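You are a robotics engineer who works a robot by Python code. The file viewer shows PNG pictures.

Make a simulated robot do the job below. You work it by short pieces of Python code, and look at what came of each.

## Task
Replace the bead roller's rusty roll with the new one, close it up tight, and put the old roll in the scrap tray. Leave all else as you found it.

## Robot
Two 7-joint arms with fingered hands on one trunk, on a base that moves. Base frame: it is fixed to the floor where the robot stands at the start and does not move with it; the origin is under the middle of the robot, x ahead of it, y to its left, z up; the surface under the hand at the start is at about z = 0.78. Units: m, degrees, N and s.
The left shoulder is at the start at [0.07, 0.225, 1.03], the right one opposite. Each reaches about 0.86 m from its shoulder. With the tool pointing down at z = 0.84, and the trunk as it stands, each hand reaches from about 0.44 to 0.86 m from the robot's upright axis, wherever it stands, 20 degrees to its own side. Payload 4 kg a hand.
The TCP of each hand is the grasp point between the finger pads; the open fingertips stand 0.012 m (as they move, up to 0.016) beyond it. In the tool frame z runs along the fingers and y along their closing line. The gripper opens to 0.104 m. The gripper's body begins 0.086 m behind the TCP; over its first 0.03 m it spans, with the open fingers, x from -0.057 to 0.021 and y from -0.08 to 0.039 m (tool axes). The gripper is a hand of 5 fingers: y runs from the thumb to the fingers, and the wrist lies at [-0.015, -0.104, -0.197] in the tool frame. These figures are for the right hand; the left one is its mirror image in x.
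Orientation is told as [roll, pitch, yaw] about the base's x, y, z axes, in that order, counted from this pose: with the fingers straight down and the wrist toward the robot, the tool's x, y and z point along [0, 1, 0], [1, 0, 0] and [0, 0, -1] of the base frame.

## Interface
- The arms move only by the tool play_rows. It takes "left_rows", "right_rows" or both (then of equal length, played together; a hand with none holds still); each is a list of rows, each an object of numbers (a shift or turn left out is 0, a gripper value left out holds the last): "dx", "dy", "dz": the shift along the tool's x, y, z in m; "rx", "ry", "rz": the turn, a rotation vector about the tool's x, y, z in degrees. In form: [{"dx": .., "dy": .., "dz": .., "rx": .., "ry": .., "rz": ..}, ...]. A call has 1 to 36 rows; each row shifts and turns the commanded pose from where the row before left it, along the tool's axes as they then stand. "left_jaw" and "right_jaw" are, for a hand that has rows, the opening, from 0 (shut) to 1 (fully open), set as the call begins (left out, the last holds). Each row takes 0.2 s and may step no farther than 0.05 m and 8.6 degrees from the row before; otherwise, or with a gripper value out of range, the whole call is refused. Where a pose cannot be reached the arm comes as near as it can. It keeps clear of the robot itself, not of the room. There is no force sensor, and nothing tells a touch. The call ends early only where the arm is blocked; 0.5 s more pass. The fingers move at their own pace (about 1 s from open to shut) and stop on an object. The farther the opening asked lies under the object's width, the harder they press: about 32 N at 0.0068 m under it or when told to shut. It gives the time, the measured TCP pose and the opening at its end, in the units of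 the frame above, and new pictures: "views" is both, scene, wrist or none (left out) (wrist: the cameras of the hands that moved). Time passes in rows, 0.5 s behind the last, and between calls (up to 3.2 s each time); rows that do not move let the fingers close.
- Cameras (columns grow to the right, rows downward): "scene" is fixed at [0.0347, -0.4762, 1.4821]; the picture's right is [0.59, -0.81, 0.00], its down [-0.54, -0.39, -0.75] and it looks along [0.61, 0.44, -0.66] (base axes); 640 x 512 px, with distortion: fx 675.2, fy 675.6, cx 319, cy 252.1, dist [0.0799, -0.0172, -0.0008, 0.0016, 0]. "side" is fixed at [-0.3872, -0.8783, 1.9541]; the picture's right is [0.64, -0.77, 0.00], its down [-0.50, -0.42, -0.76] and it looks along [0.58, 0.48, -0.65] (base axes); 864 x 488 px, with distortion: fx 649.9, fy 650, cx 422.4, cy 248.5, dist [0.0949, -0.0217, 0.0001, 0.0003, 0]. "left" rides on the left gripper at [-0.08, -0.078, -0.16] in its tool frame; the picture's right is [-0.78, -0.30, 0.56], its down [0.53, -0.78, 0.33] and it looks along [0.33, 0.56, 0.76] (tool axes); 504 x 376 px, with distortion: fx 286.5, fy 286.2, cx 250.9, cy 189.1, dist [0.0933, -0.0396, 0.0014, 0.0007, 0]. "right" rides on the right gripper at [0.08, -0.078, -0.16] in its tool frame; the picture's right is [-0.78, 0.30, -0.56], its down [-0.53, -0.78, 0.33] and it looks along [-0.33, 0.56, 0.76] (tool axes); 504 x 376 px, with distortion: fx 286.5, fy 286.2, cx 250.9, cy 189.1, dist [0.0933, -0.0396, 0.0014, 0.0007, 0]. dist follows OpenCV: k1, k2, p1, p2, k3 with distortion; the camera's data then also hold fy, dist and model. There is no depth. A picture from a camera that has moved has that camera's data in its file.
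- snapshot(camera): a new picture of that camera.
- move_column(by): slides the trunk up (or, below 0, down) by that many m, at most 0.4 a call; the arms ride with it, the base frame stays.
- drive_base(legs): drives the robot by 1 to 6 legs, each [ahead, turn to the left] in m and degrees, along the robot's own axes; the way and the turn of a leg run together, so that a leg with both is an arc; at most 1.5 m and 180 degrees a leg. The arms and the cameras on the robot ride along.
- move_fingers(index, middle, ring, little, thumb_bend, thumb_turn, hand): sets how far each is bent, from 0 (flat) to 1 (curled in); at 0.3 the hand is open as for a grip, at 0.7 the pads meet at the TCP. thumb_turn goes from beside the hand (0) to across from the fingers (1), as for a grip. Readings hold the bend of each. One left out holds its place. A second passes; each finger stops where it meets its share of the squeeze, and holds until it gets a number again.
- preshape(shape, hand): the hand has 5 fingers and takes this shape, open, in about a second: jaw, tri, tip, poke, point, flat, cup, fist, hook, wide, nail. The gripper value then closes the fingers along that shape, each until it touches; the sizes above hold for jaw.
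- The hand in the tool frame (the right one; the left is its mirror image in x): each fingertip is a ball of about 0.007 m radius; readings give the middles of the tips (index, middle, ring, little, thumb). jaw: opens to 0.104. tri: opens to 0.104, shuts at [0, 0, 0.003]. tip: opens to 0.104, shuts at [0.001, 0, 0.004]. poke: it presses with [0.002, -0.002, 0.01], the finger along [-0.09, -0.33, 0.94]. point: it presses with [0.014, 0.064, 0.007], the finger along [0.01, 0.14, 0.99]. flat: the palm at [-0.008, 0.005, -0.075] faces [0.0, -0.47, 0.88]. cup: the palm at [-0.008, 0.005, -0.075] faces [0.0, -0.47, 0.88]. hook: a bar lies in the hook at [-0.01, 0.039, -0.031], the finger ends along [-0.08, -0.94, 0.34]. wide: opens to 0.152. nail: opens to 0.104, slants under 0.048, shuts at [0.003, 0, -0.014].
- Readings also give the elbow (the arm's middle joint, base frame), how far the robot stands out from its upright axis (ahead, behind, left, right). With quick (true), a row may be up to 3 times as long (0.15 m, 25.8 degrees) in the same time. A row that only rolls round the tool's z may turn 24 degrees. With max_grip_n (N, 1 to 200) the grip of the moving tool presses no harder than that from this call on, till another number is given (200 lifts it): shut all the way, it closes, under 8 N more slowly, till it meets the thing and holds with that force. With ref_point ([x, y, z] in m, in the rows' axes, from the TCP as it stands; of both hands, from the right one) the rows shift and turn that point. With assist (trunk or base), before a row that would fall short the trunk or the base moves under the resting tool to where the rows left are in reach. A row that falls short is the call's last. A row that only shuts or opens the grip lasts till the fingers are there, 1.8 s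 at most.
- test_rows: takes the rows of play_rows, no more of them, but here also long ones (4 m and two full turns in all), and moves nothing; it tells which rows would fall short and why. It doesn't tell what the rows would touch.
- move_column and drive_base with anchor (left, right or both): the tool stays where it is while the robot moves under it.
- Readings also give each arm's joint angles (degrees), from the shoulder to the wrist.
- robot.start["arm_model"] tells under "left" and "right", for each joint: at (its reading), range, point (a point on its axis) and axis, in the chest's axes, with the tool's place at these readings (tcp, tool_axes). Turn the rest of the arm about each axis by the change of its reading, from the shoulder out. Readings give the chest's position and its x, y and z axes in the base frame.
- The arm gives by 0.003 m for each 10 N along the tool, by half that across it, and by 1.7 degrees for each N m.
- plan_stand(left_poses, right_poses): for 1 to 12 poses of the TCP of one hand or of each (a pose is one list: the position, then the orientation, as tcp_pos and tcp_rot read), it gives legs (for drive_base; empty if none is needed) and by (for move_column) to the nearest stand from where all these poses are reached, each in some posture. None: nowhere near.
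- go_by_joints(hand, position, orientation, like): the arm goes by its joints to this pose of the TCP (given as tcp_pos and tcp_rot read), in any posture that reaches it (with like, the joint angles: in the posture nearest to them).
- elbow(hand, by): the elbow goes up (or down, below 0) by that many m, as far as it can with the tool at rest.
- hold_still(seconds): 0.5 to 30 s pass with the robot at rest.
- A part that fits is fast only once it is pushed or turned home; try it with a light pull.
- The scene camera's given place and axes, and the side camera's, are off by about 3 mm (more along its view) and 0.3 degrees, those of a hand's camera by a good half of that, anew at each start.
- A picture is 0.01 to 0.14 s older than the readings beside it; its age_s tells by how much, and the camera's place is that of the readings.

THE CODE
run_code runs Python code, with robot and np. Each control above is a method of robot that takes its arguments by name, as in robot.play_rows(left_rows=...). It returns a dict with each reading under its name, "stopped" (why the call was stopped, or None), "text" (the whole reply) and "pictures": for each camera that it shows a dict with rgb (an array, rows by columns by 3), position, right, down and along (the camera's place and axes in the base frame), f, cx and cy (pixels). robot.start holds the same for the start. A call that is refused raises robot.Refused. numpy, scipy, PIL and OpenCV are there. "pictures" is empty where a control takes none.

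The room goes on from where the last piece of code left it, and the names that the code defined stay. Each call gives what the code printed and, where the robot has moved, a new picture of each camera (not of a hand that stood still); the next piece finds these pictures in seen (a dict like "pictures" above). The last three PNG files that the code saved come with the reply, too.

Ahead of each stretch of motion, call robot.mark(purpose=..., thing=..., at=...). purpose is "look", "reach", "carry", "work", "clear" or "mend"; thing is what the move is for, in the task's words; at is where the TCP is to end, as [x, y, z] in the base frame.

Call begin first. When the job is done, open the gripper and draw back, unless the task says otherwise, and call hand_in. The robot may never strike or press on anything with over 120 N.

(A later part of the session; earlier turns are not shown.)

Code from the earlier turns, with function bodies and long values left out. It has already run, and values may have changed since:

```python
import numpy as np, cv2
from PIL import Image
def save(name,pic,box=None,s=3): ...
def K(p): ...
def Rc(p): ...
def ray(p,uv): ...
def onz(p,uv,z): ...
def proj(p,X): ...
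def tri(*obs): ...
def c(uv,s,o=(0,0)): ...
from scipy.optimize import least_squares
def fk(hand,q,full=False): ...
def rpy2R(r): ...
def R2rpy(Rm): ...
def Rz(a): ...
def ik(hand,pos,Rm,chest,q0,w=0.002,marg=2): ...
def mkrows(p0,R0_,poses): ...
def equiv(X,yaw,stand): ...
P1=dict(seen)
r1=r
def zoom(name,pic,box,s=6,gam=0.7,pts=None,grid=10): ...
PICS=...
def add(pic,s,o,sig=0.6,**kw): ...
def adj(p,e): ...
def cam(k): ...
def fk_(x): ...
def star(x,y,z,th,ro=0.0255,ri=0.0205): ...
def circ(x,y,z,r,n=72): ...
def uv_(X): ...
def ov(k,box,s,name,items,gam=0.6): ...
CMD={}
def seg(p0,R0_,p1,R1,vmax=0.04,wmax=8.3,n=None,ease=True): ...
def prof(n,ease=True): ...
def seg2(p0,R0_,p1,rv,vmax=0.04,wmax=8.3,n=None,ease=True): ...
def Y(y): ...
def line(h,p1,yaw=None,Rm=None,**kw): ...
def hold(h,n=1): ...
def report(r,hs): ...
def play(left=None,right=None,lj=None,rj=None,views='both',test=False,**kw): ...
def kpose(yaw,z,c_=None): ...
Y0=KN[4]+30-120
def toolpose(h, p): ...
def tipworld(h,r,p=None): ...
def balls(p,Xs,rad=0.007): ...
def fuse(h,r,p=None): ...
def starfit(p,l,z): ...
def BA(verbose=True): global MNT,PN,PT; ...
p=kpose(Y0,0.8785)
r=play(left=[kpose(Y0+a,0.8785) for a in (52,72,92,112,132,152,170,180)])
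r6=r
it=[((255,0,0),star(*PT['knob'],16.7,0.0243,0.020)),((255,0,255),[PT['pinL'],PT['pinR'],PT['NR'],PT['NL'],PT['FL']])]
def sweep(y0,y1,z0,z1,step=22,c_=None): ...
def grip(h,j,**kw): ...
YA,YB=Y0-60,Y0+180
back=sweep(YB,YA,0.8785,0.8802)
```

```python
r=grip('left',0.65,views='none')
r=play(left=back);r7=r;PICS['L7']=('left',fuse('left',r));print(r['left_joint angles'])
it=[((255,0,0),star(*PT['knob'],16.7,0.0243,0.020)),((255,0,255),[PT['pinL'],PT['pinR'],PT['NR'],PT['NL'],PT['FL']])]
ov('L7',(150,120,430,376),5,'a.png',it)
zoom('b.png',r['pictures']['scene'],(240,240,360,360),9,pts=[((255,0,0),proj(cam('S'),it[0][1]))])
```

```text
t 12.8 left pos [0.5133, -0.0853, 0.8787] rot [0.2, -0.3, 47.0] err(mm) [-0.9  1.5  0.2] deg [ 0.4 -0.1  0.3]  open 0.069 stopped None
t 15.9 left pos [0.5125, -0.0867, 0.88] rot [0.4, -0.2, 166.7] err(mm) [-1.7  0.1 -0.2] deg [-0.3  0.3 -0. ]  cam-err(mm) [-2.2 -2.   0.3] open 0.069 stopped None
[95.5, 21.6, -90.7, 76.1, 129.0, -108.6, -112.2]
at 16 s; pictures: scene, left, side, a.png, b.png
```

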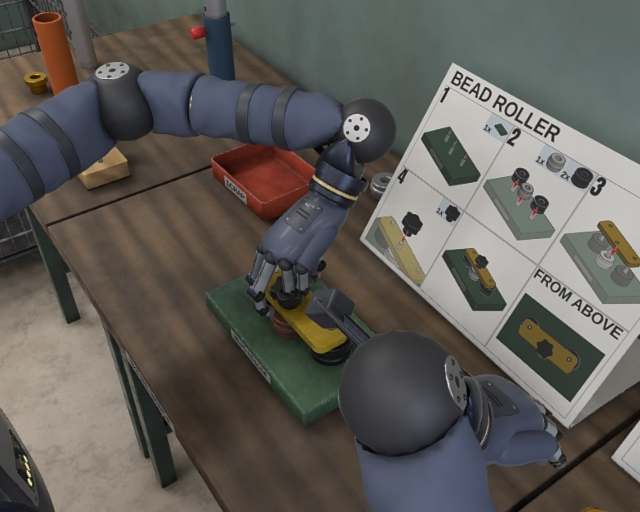

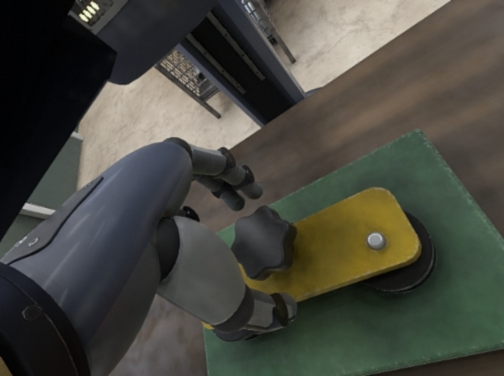

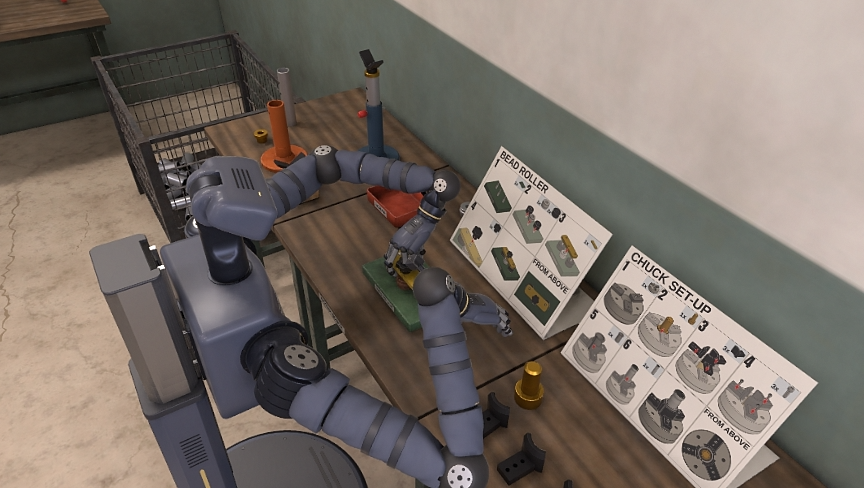

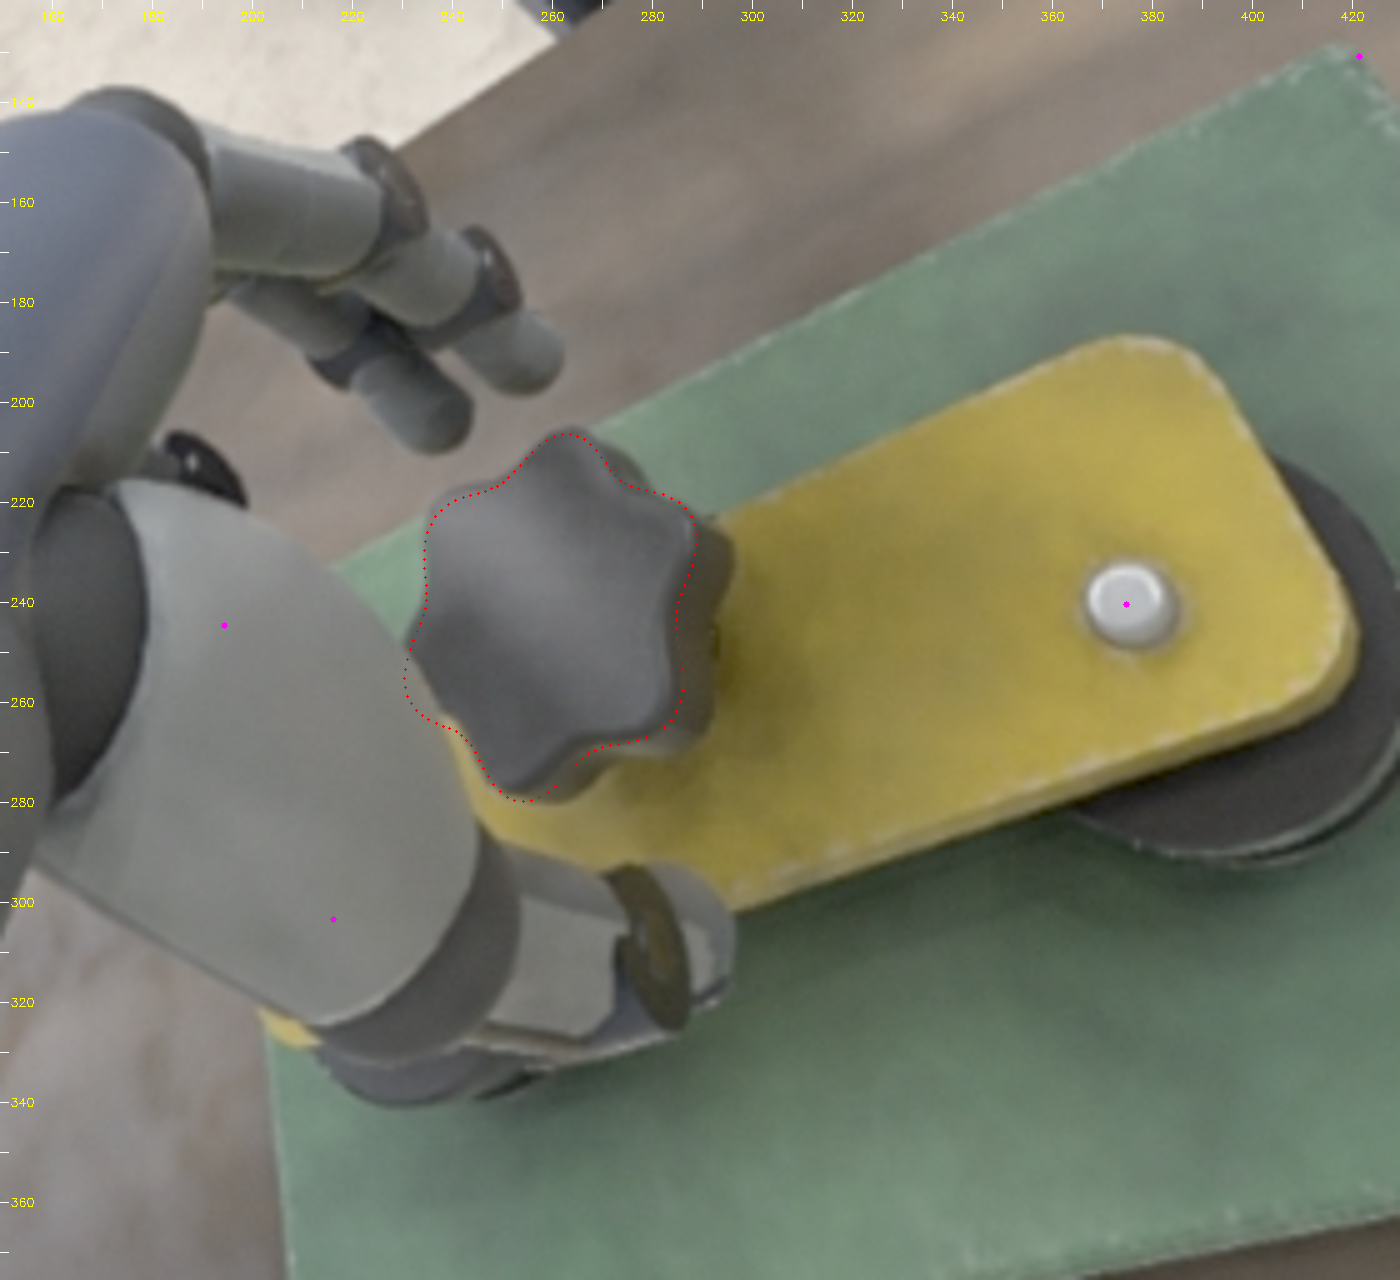

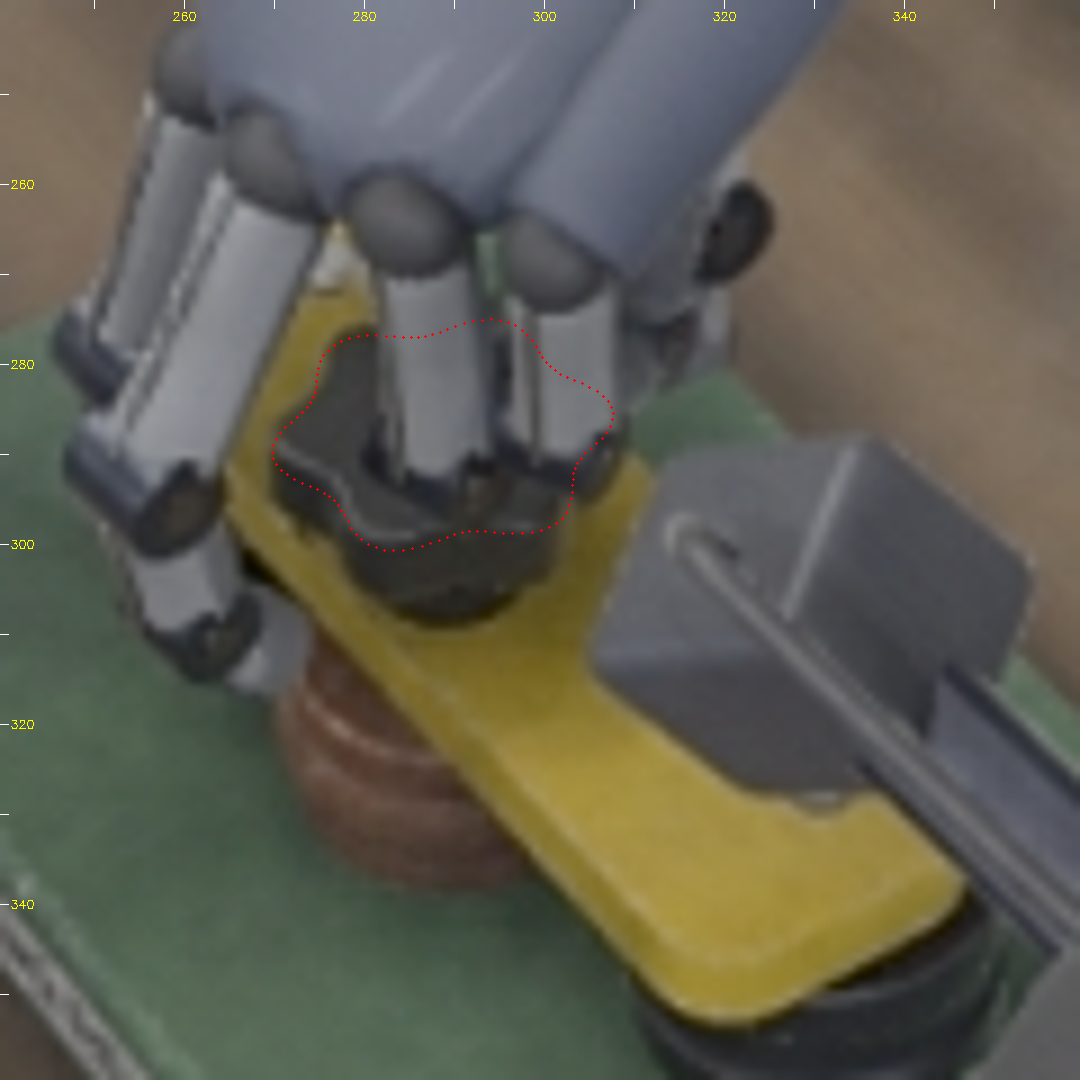

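```python
def shift_est(a,b,box,mask=None):
    g=lambda p:cv2.GaussianBlur(cv2.cvtColor(p['rgb'],cv2.COLOR_RGB2GRAY).astype(np.float32),(0,0),0.7)
    A,B=g(a),g(b);x0,y0,x1,y1=box;xx,yy=np.meshgrid(np.arange(x0,x1,dtype=np.float32),np.arange(y0,y1,dtype=np.float32));T=A[y0:y1,x0:x1]
    from scipy.ndimage import map_coordinates
    def f(x): return (x[2]*map_coordinates(B,[yy+x[1],xx+x[0]],order=3)+x[3]-T).ravel()
    return least_squares(f,[0,0,1,0],diff_step=None,x_scale=[1,1,.1,10],jac='3-point').x
print('px per mm up',proj(cam('S'),PT['knob']+[0,0,.001])-proj(cam('S'),PT['knob']))
r=grip('left',0.0,views='wrist');print(r['left_fingertips']);r8=r
r=play(left=sweep(YA,YB,0.8802,0.8838,step=20.5));r9=r;PICS['L9']=('left',fuse('left',r));print(r['left_fingertips'])
it=[((255,0,0),star(*PT['knob'],16.7,0.0243,0.020)),((255,0,255),[PT['pinL'],PT['pinR'],PT['NR'],PT['NL'],PT['FL']])]
ov('L9',(190,120,430,376),5,'a.png',it)
zoom('b.png',r['pictures']['scene'],(240,240,360,360),9,pts=[((255,0,0),proj(cam('S'),it[0][1]))])
```

```text
px per mm up [[-0.0229 -0.5633]]
t 17.6 left pos [0.5136, -0.0865, 0.8794] rot [0.2, -0.2, 166.8] err(mm) [-0.6  0.3 -0.8] deg [-0.1  0.2  0.1]  cam-err(mm) [-2.3 -1.6 -0.1] open 0.0388 stopped None
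[[-0.0088, 0.0256, 0.0043], [0.0092, 0.0268, 0.0041], [0.0256, -0.0071, -0.0577], [0.0355, -0.0085, -0.0639], [0.0003, -0.027, 0.0033]]
t 20.8 left pos [0.5129, -0.0845, 0.8815] rot [-0.3, 0.0, 46.7] err(mm) [-1.3  2.3 -2.3] deg [-0.2 -0.2 -0. ]  cam-err(mm) [ 0.1  1.  -0.5] open 0.0308 stopped None
[[-0.0102, 0.0246, 0.0042], [0.0083, 0.0258, 0.0045], [0.0245, -0.0041, -0.0666], [0.0372, -0.0053, -0.0706], [0.0014, -0.0263, 0.0032]]
at 21 s; pictures: scene, left, side, a.png, b.png
```

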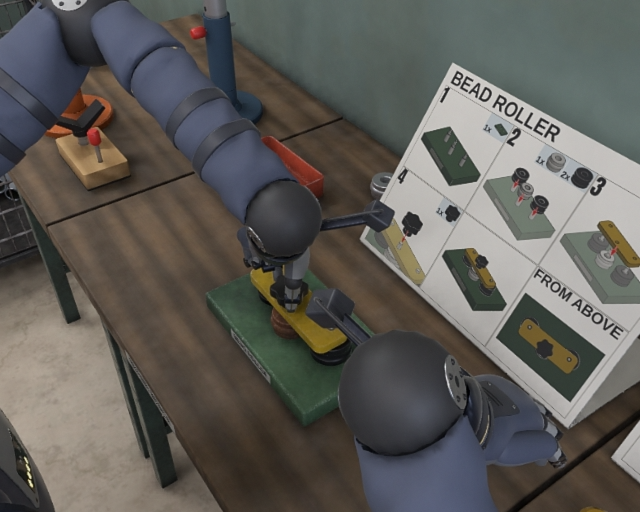

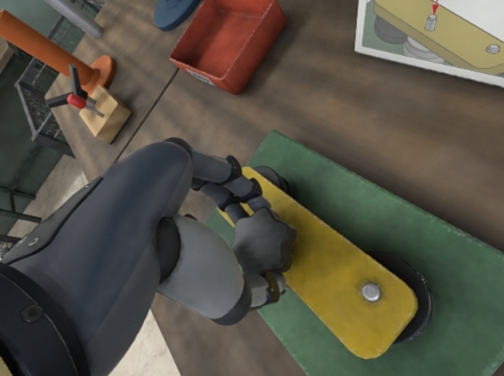

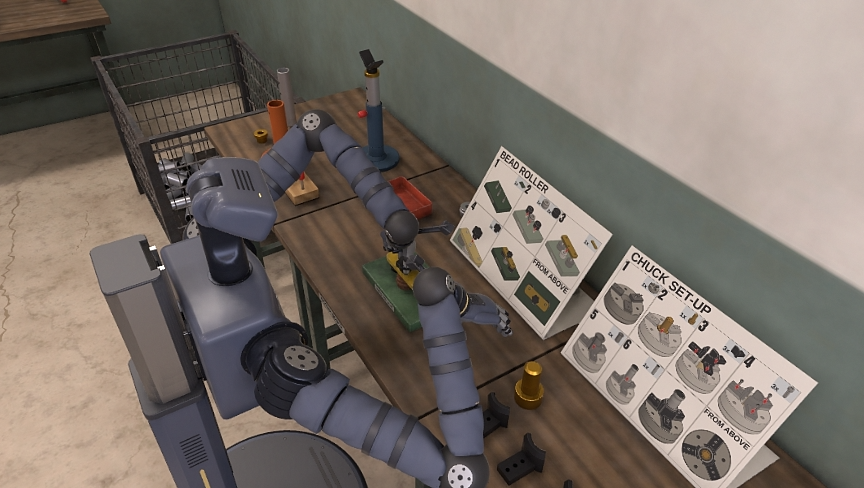

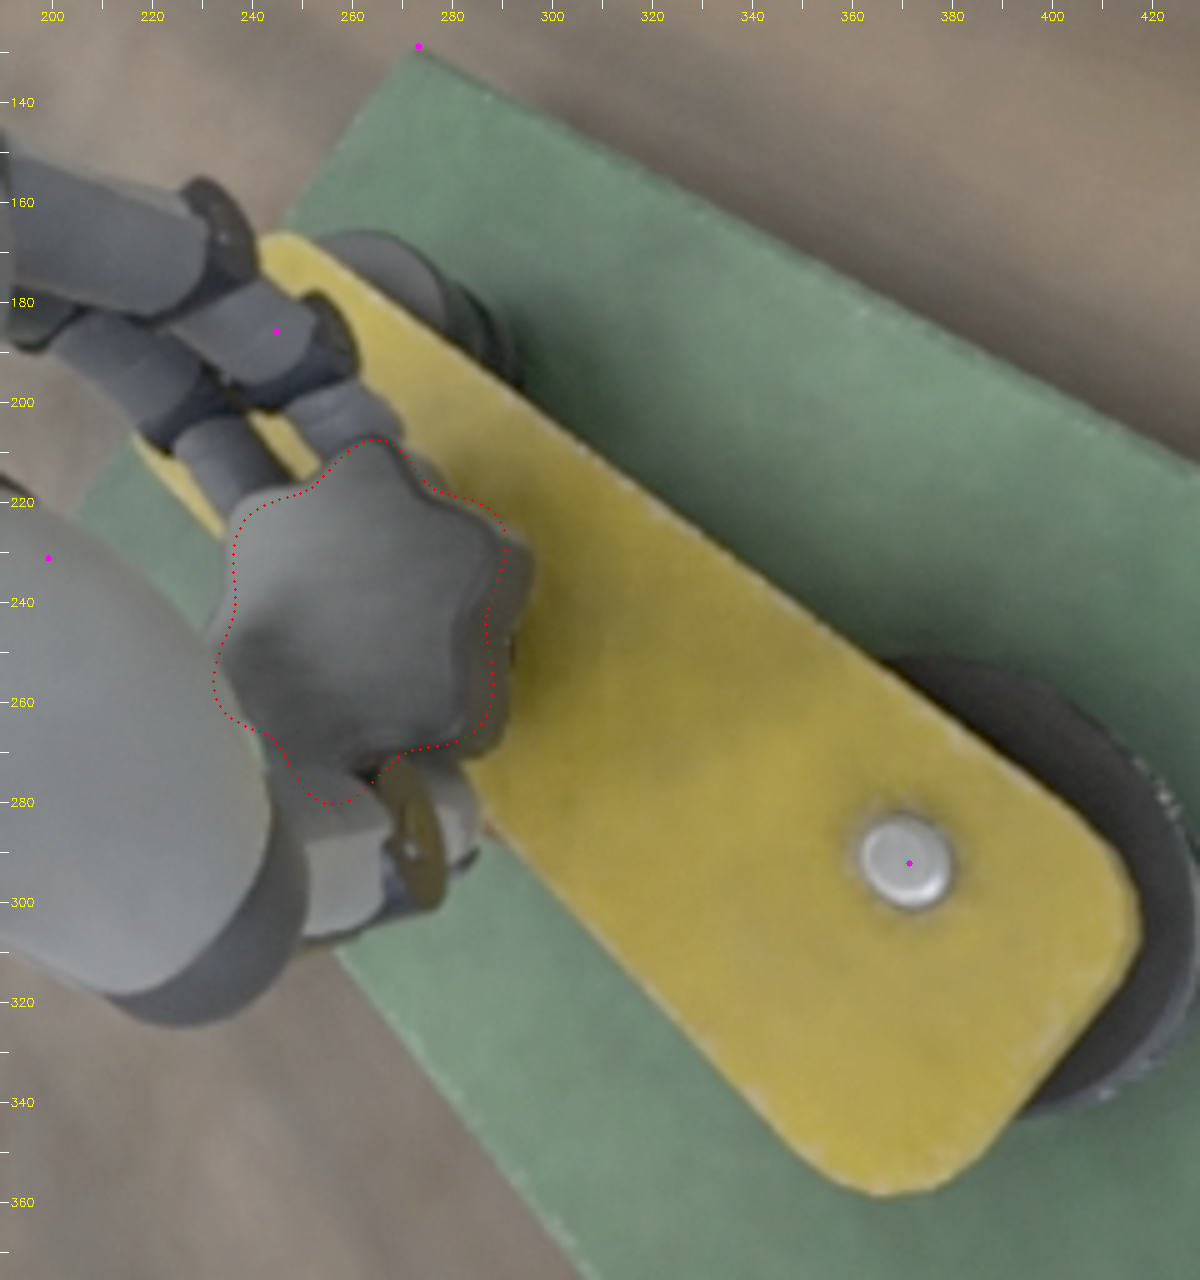

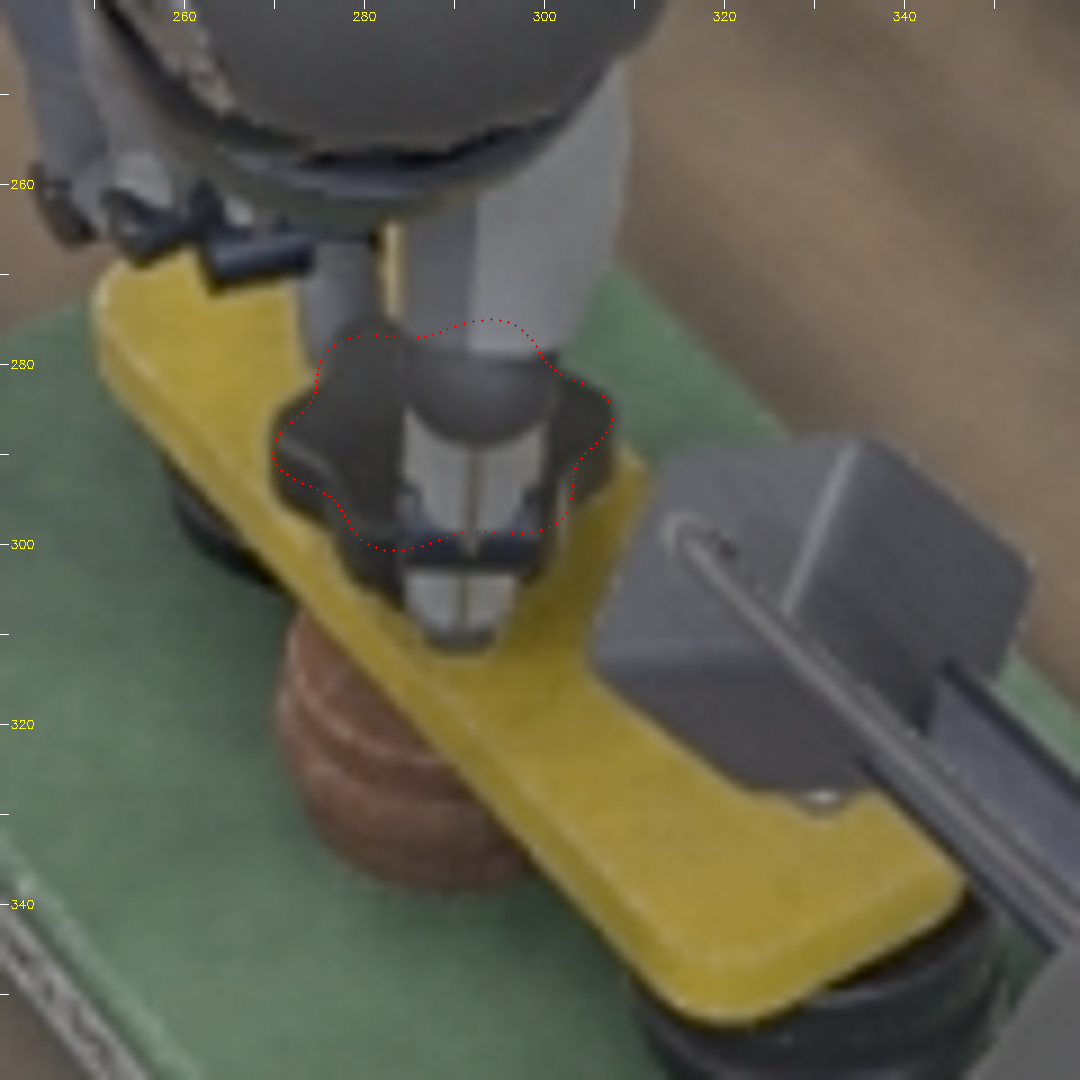

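```python
S1=P1['scene']
for nm,rr_ in(('180',r6),('180b',r7),('420',r9)):
    p=rr_['pictures']['scene']
    a=shift_est(S1,p,(266,286,277,300));b=shift_est(S1,p,(200,285,220,310));cc=shift_est(S1,p,(295,400,315,430));d=shift_est(S1,p,(305,335,335,358))
    print(nm,'knob',a[:2].round(2),'rise mm',round(-a[1]/0.563,2),'base',b[:2].round(2),cc[:2].round(2),'plate',d[:2].round(2))
ims=[np.array(Image.fromarray(((x['pictures']['scene']['rgb'][265:320,260:315]/255.)**.5*255).astype(np.uint8)).resize((440,440),Image.BICUBIC)) for x in (r1,r6,r7,r9)]
Image.fromarray(np.hstack(ims)).save('a.png')
```

```text
180 knob [-0.14 -1.33] rise mm 2.36 base [0.64 0.06] [0.13 0.5 ] plate [0.13 0.12]
180b knob [-0.2  -0.87] rise mm 1.54 base [ 0.58 -0.09] [-0.06 -0.15] plate [0.09 0.03]
420 knob [-0.13 -2.03] rise mm 3.61 base [0.74 0.13] [0.25 1.04] plate [0.09 0.11]
at 21 s; pictures: a.png
```

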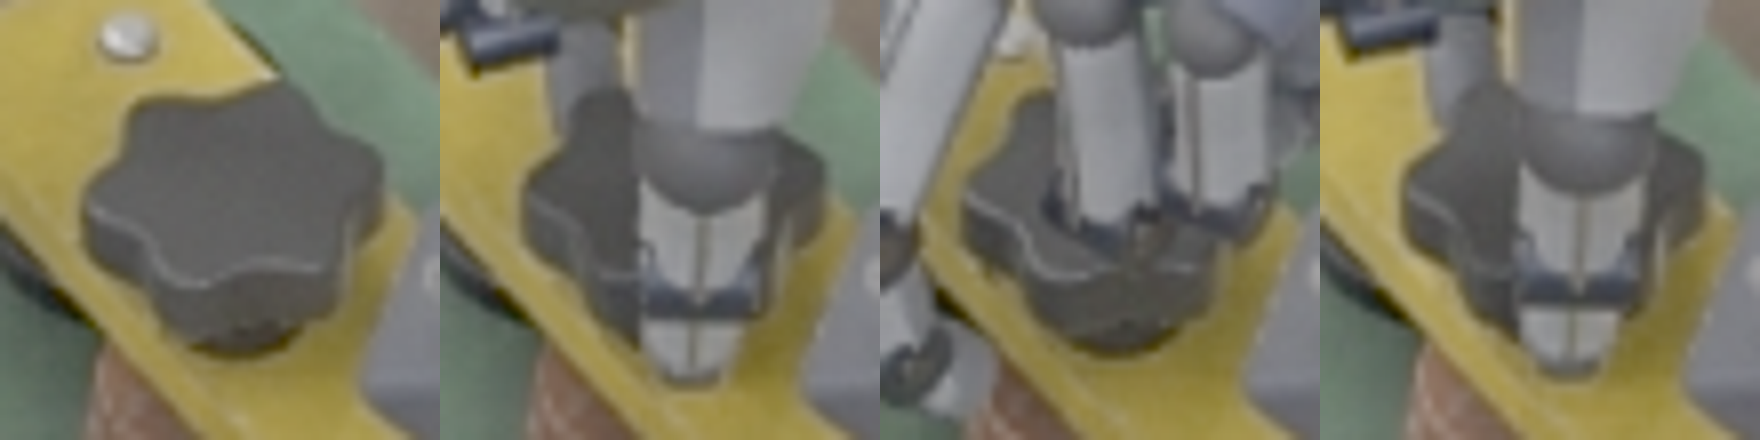

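```python
TURN=420;PITCH=0.0021
def unscrew():
    global TURN
    z=0.8785+TURN/360*PITCH
    grip('left',0.65,views='none')
    ra=play(left=sweep(YB,YA,CMD['left'][0][2],z))
    grip('left',0.0,views='none')
    r=play(left=sweep(YA,YB,z,z+240/360*PITCH+0.0028,step=20.5))
    TURN+=240
    for nm,x in(('before',ra),('after',r)):
        a=shift_est(S1,x['pictures']['scene'],(266,284,277,298));print(nm,TURN,'knob px',a[:2].round(2),'rise',round(-a[1]/0.563,2))
    print('pin shift in hand cam',shift_est(r9['pictures']['left'],r['pictures']['left'],(355,275,390,310))[:2].round(2))
    ims=[np.array(Image.fromarray(((x['pictures']['scene']['rgb'][260:320,260:315]/255.)**.5*255).astype(np.uint8)).resize((440,480),Image.BICUBIC)) for x in (r1,ra,r)]
    Image.fromarray(np.hstack(ims)).save('a.png')
    return ra,r
r10,r11=unscrew()
```

```text
t 22.3 left pos [0.5126, -0.0868, 0.8848] rot [-0.1, 0.1, 46.7] err(mm) [-1.6  0.   1. ] deg [-0.1 -0.  -0. ]  open 0.0672 stopped None
t 25.4 left pos [0.5131, -0.087, 0.8807] rot [0.5, -0.3, 166.7] err(mm) [-1.1 -0.2 -0.2] deg [-0.4  0.4 -0. ]  cam-err(mm) [-2.2 -0.1 -0.1] open 0.0672 stopped None
t 27.3 left pos [0.513, -0.0869, 0.8805] rot [0.2, 0.0, 166.8] err(mm) [-1.2 -0.1 -0.4] deg [-0.2  0.   0.1]  open 0.0355 stopped None
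t 30.4 left pos [0.5136, -0.0856, 0.8838] rot [-0.1, -0.5, 46.6] err(mm) [-0.6  1.2 -1.3] deg [ 0.3 -0.4 -0.1]  cam-err(mm) [-1.1  1.3 -0.7] open 0.0328 stopped None
before 660 knob px [-0.12 -1.6 ] rise 2.85
after 660 knob px [-0.08 -2.83] rise 5.02
pin shift in hand cam [ 0.86 -2.3 ]
at 30 s; pictures: scene, side, a.png
```

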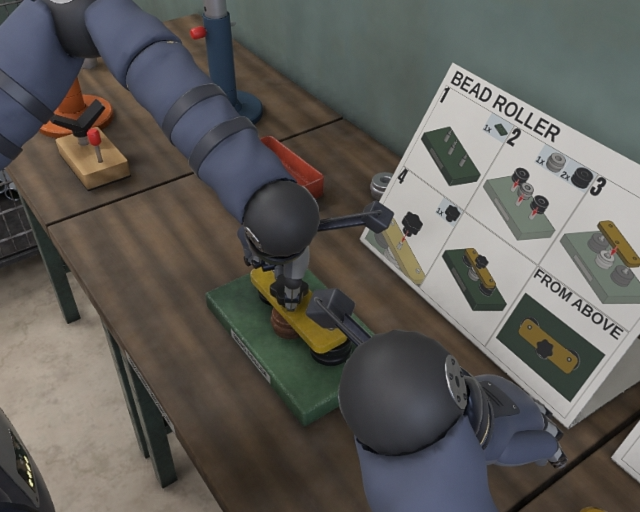

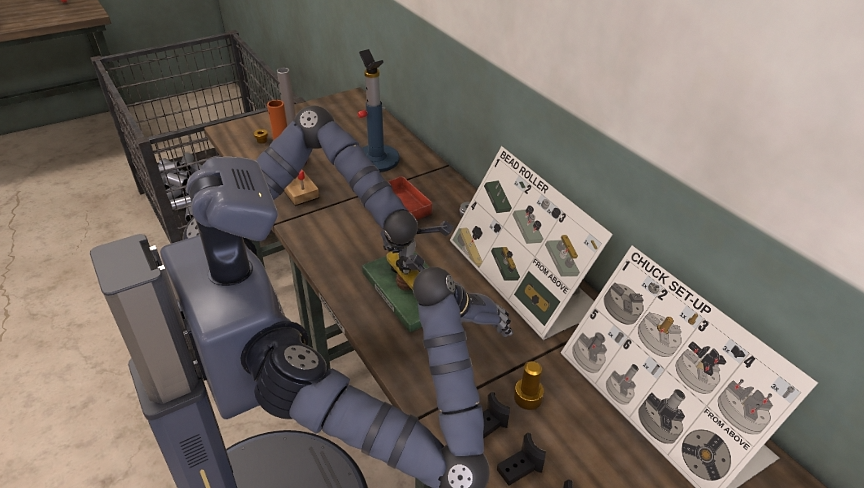

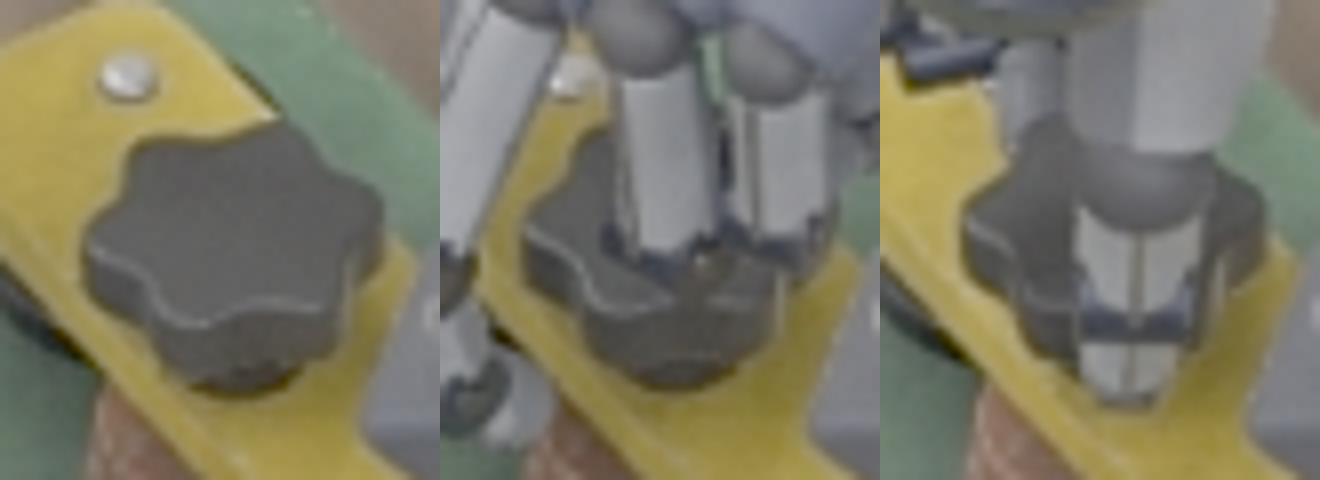

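```python
PITCH=0.002
r12,r13=unscrew()
```

```text
t 31.9 left pos [0.5132, -0.0858, 0.8833] rot [0.0, 0.0, 46.6] err(mm) [-1.   1.  -1.8] deg [ 0.   0.  -0.1]  open 0.0681 stopped None
t 35.2 left pos [0.5138, -0.0875, 0.881] rot [-0.1, -0.1, 166.5] err(mm) [-0.4 -0.7 -1.2] deg [ 0.1  0.1 -0.2]  cam-err(mm) [-1.  -0.  -1.5] open 0.0681 stopped None
t 37.1 left pos [0.5136, -0.0875, 0.8813] rot [-0.2, -0.1, 166.7] err(mm) [-0.6 -0.7 -0.9] deg [ 0.2  0.1 -0. ]  open 0.0344 stopped None
t 40.2 left pos [0.5138, -0.0862, 0.8819] rot [0.1, -0.4, 46.8] err(mm) [-0.4  0.6 -4.4] deg [ 0.4 -0.2  0.1]  cam-err(mm) [ 0.3  0.9 -2.7] open 0.0324 stopped None
before 900 knob px [-0.15 -2.24] rise 3.99
after 900 knob px [-0.15 -3.32] rise 5.89
pin shift in hand cam [-0.92 -1.74]
at 40 s; pictures: scene, side, a.png
```

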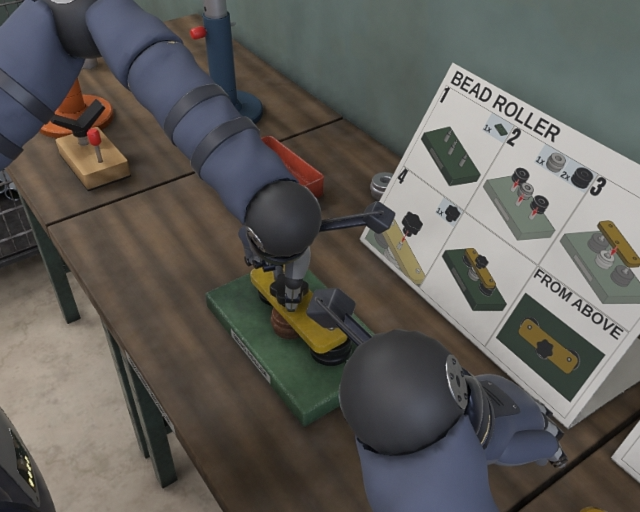

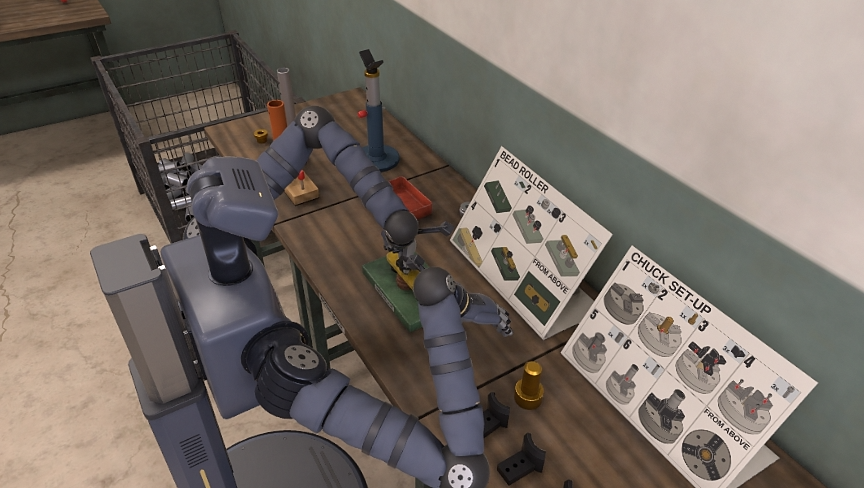

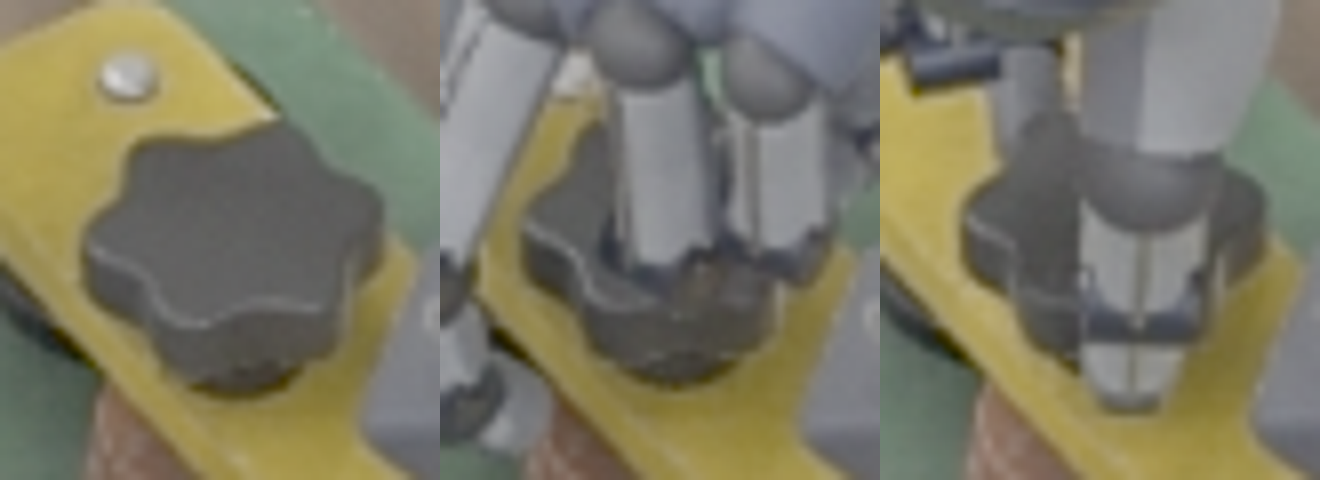

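```python
r14,r15=unscrew()
```

```text
t 41.7 left pos [0.5138, -0.0859, 0.8848] rot [0.1, -0.2, 46.7] err(mm) [-0.4  0.9 -1.5] deg [ 0.2 -0.1 -0. ]  open 0.0653 stopped None
t 44.8 left pos [0.5142, -0.087, 0.8825] rot [0.2, -0.1, 166.8] err(mm) [ 0.  -0.2 -1. ] deg [-0.2  0.1  0.1]  cam-err(mm) [-2.  -0.6  0.1] open 0.0653 stopped None
t 46.3 left pos [0.5147, -0.0864, 0.8822] rot [0.0, 0.0, 166.8] err(mm) [ 0.5  0.4 -1.3] deg [0.  0.  0.1]  open 0.0408 stopped None
t 49.5 left pos [0.5133, -0.0866, 0.8846] rot [0.1, 0.2, 46.5] err(mm) [-0.9  0.2 -3. ] deg [-0.1  0.2 -0.2]  cam-err(mm) [-1.2  1.1 -3.4] open 0.0336 stopped None
before 1140 knob px [-0.16 -2.79] rise 4.96
after 1140 knob px [-0.14 -4.08] rise 7.24
pin shift in hand cam [-0.14 -3.37]
at 49 s; pictures: scene, side, a.png
```

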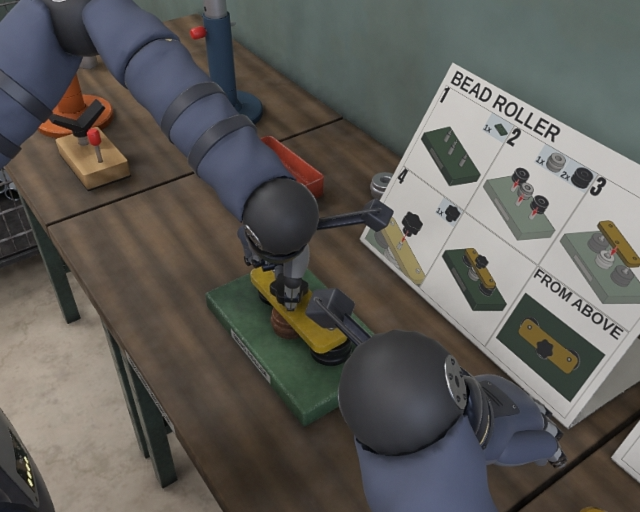

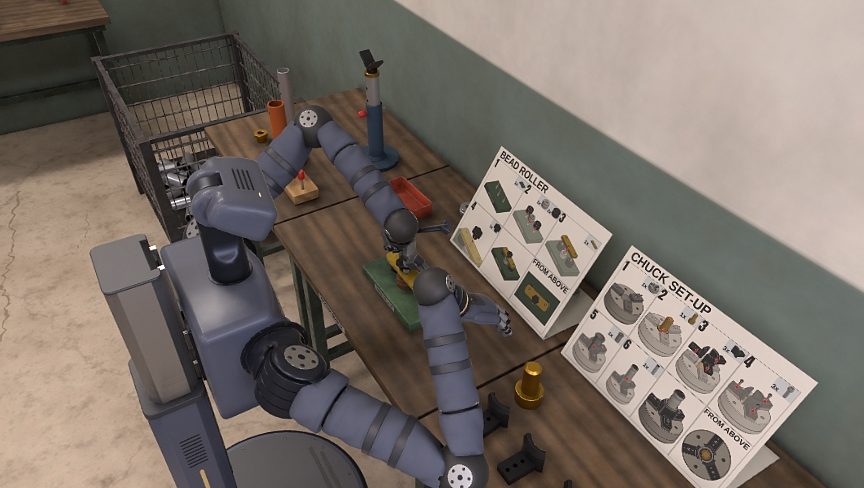

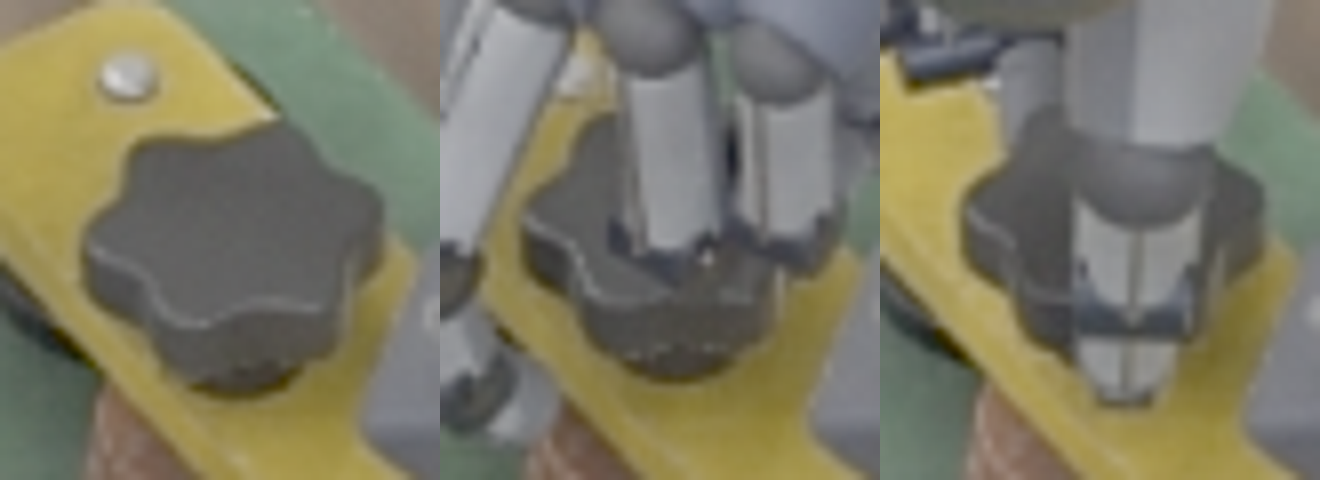

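```python
PITCH=0.00185
def rise(x):
    from scipy.ndimage import map_coordinates
    g=lambda p:cv2.GaussianBlur(cv2.cvtColor(p['rgb'],cv2.COLOR_RGB2GRAY).astype(np.float32),(0,0),0.7)
    A,B=g(r15['pictures']['scene']),g(x['pictures']['scene']);xx,yy=np.meshgrid(np.arange(266,276.),np.arange(281,294.));T=A[281:294,266:276]
    best=min((least_squares(lambda v:(map_coordinates(B,[yy+v[1],xx+v[0]],order=3)*v[2]+v[3]-T).ravel(),[0,y0,1,0]) for y0 in(0,-2,-4)),key=lambda s:s.cost)
    return 7.24-best.x[1]/0.563
prev=7.24;ST=[]
for i in range(2):
    ra,rb=unscrew();ST.append((ra,rb));now=rise(rb)
    ze=(rb['left_tcp_pos'][2]+rb['pictures']['left']['position'][2]-0.16)/2-CMD['left'][0][2]
    print('>>> rise',round(now,2),'step',round(now-prev,2),'z err',round(ze*1e3,1))
    if now-prev>2.2 or ze>-0.0012 or now-prev<0.5: break
    prev=now
```

```text
t 51.0 left pos [0.5138, -0.0852, 0.8867] rot [0.0, 0.0, 46.6] err(mm) [-0.4  1.6 -0.9] deg [ 0.   0.  -0.1]  open 0.0678 stopped None
t 54.1 left pos [0.5132, -0.0875, 0.8831] rot [0.3, -0.4, 166.5] err(mm) [-1.  -0.7 -1.3] deg [-0.2  0.5 -0.2]  cam-err(mm) [-2.6 -2.  -0.1] open 0.0677 stopped None
t 56.0 left pos [0.5131, -0.0878, 0.8826] rot [0.0, -0.1, 166.6] err(mm) [-1.1 -1.  -1.8] deg [ 0.   0.1 -0.1]  open 0.0332 stopped None
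t 59.2 left pos [0.511, -0.0846, 0.885] rot [0.4, 0.0, 46.3] err(mm) [-3.2  2.2 -3.4] deg [ 0.3  0.3 -0.4]  cam-err(mm) [-1.8  2.8 -2.5] open 0.0314 stopped None
before 1380 knob px [-0.19 -3.46] rise 6.15
after 1380 knob px [-0.26 -4.71] rise 8.36
pin shift in hand cam [ 3.74 -1.28]
>>> rise 8.64 step 1.4 z err -3.2
t 60.7 left pos [0.5151, -0.0857, 0.8859] rot [0.2, 0.0, 46.4] err(mm) [ 0.9  1.1 -2.5] deg [ 0.1  0.1 -0.3]  open 0.0678 stopped None
t 64.0 left pos [0.5148, -0.0864, 0.8824] rot [0.1, -0.2, 166.6] err(mm) [ 0.6  0.4 -3.2] deg [-0.1  0.2 -0.1]  cam-err(mm) [ 0.2 -1.2 -2.3] open 0.0678 stopped None
t 65.8 left pos [0.5148, -0.0867, 0.8821] rot [0.0, -0.2, 166.6] err(mm) [ 0.6  0.1 -3.5] deg [ 0.   0.2 -0.1]  open 0.0351 stopped None
t 69.0 left pos [0.5137, -0.0853, 0.8854] rot [-0.1, -0.1, 46.8] err(mm) [-0.5  1.5 -4.2] deg [ 0.  -0.1  0.1]  cam-err(mm) [-0.3  1.  -2.2] open 0.0337 stopped None
before 1620 knob px [-0.25 -4.26] rise 7.56
after 1620 knob px [ 0.48 -7.1 ] rise 12.61
pin shift in hand cam [-0.58 -0.32]
>>> rise 12.26 step 3.62 z err -3.2
at 69 s; pictures: scene, side, a.png
```

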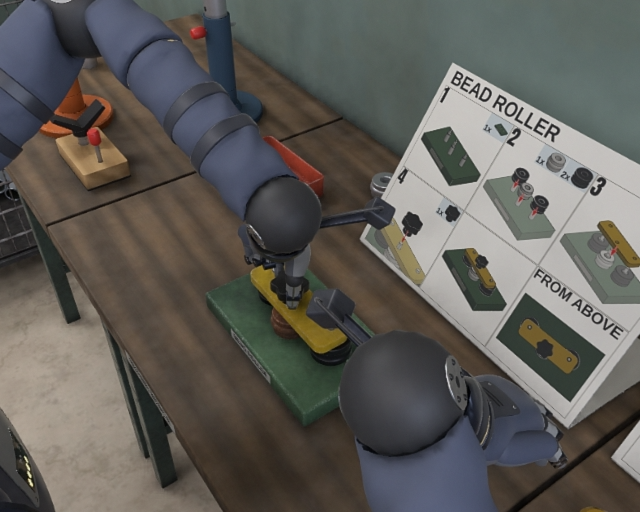

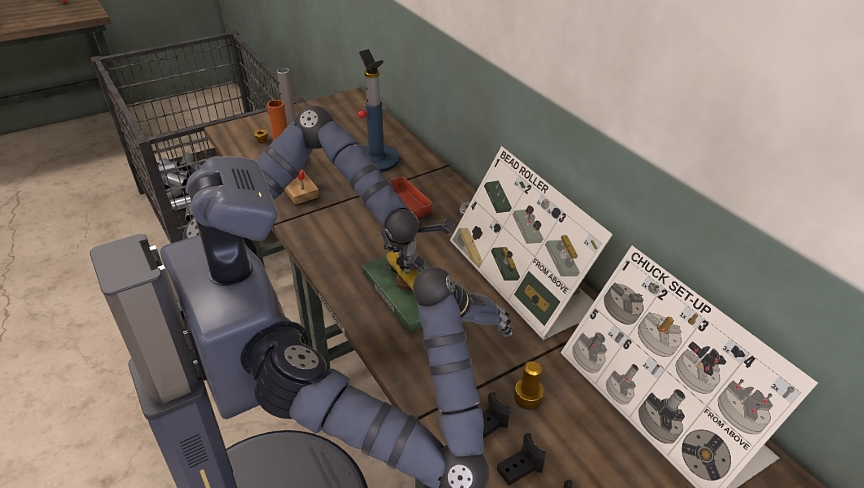

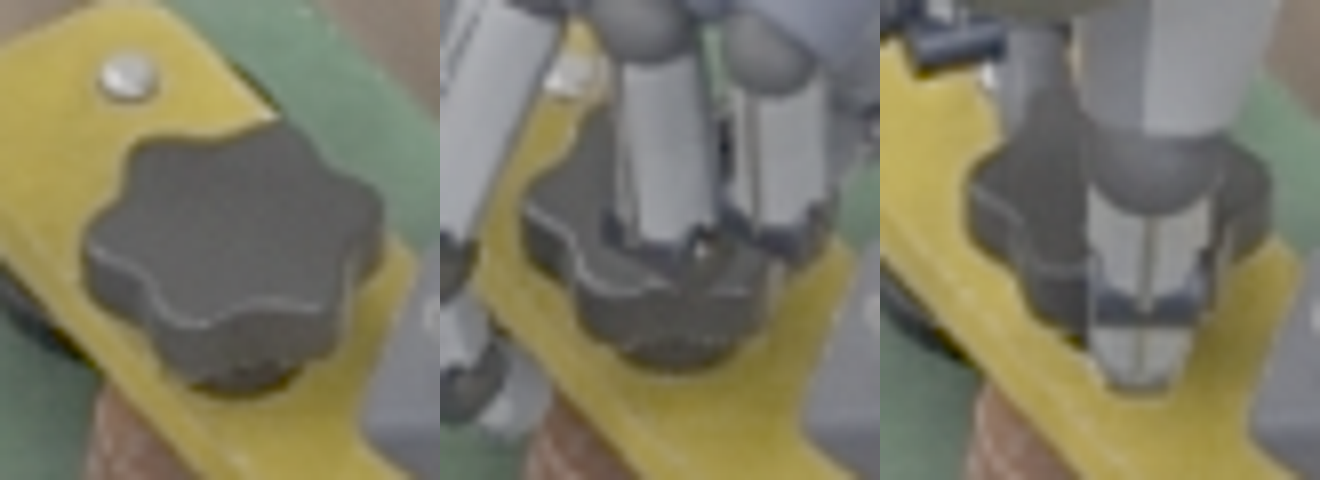

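```python
add('L3',6,(190,120),0.5,pinR=(141,606),pinL=(791,1352));add('L3',6,(190,120),1.0,NR=(411,141))
add('L5',5,(190,120),0.5,pinL=(349,1157))
add('L6',5,(190,120),0.5,pinR=(896,854));add('L6',5,(190,120),1.0,FL=(406,44))
add('L7',5,(150,120),0.5,pinL=(1126,595));add('L7',5,(150,120),1.0,NL=(1343,44))
add('L9',5,(190,120),0.5,pinR=(904,857));add('L9',5,(190,120),1.0,FL=(413,48))
rk=ST[-1][1];PICS['Lk']=('left',fuse('left',rk))
zoom('a.png',PICS['L6'][1],(160,0,504,130),4,0.8)
zoom('b.png',PICS['L5'][1],(0,0,360,200),4,0.8)
zoom('c.png',PICS['Lk'][1],(190,120,430,376),5,0.6)
```

```text
at 69 s; pictures: a.png, b.png, c.png
```

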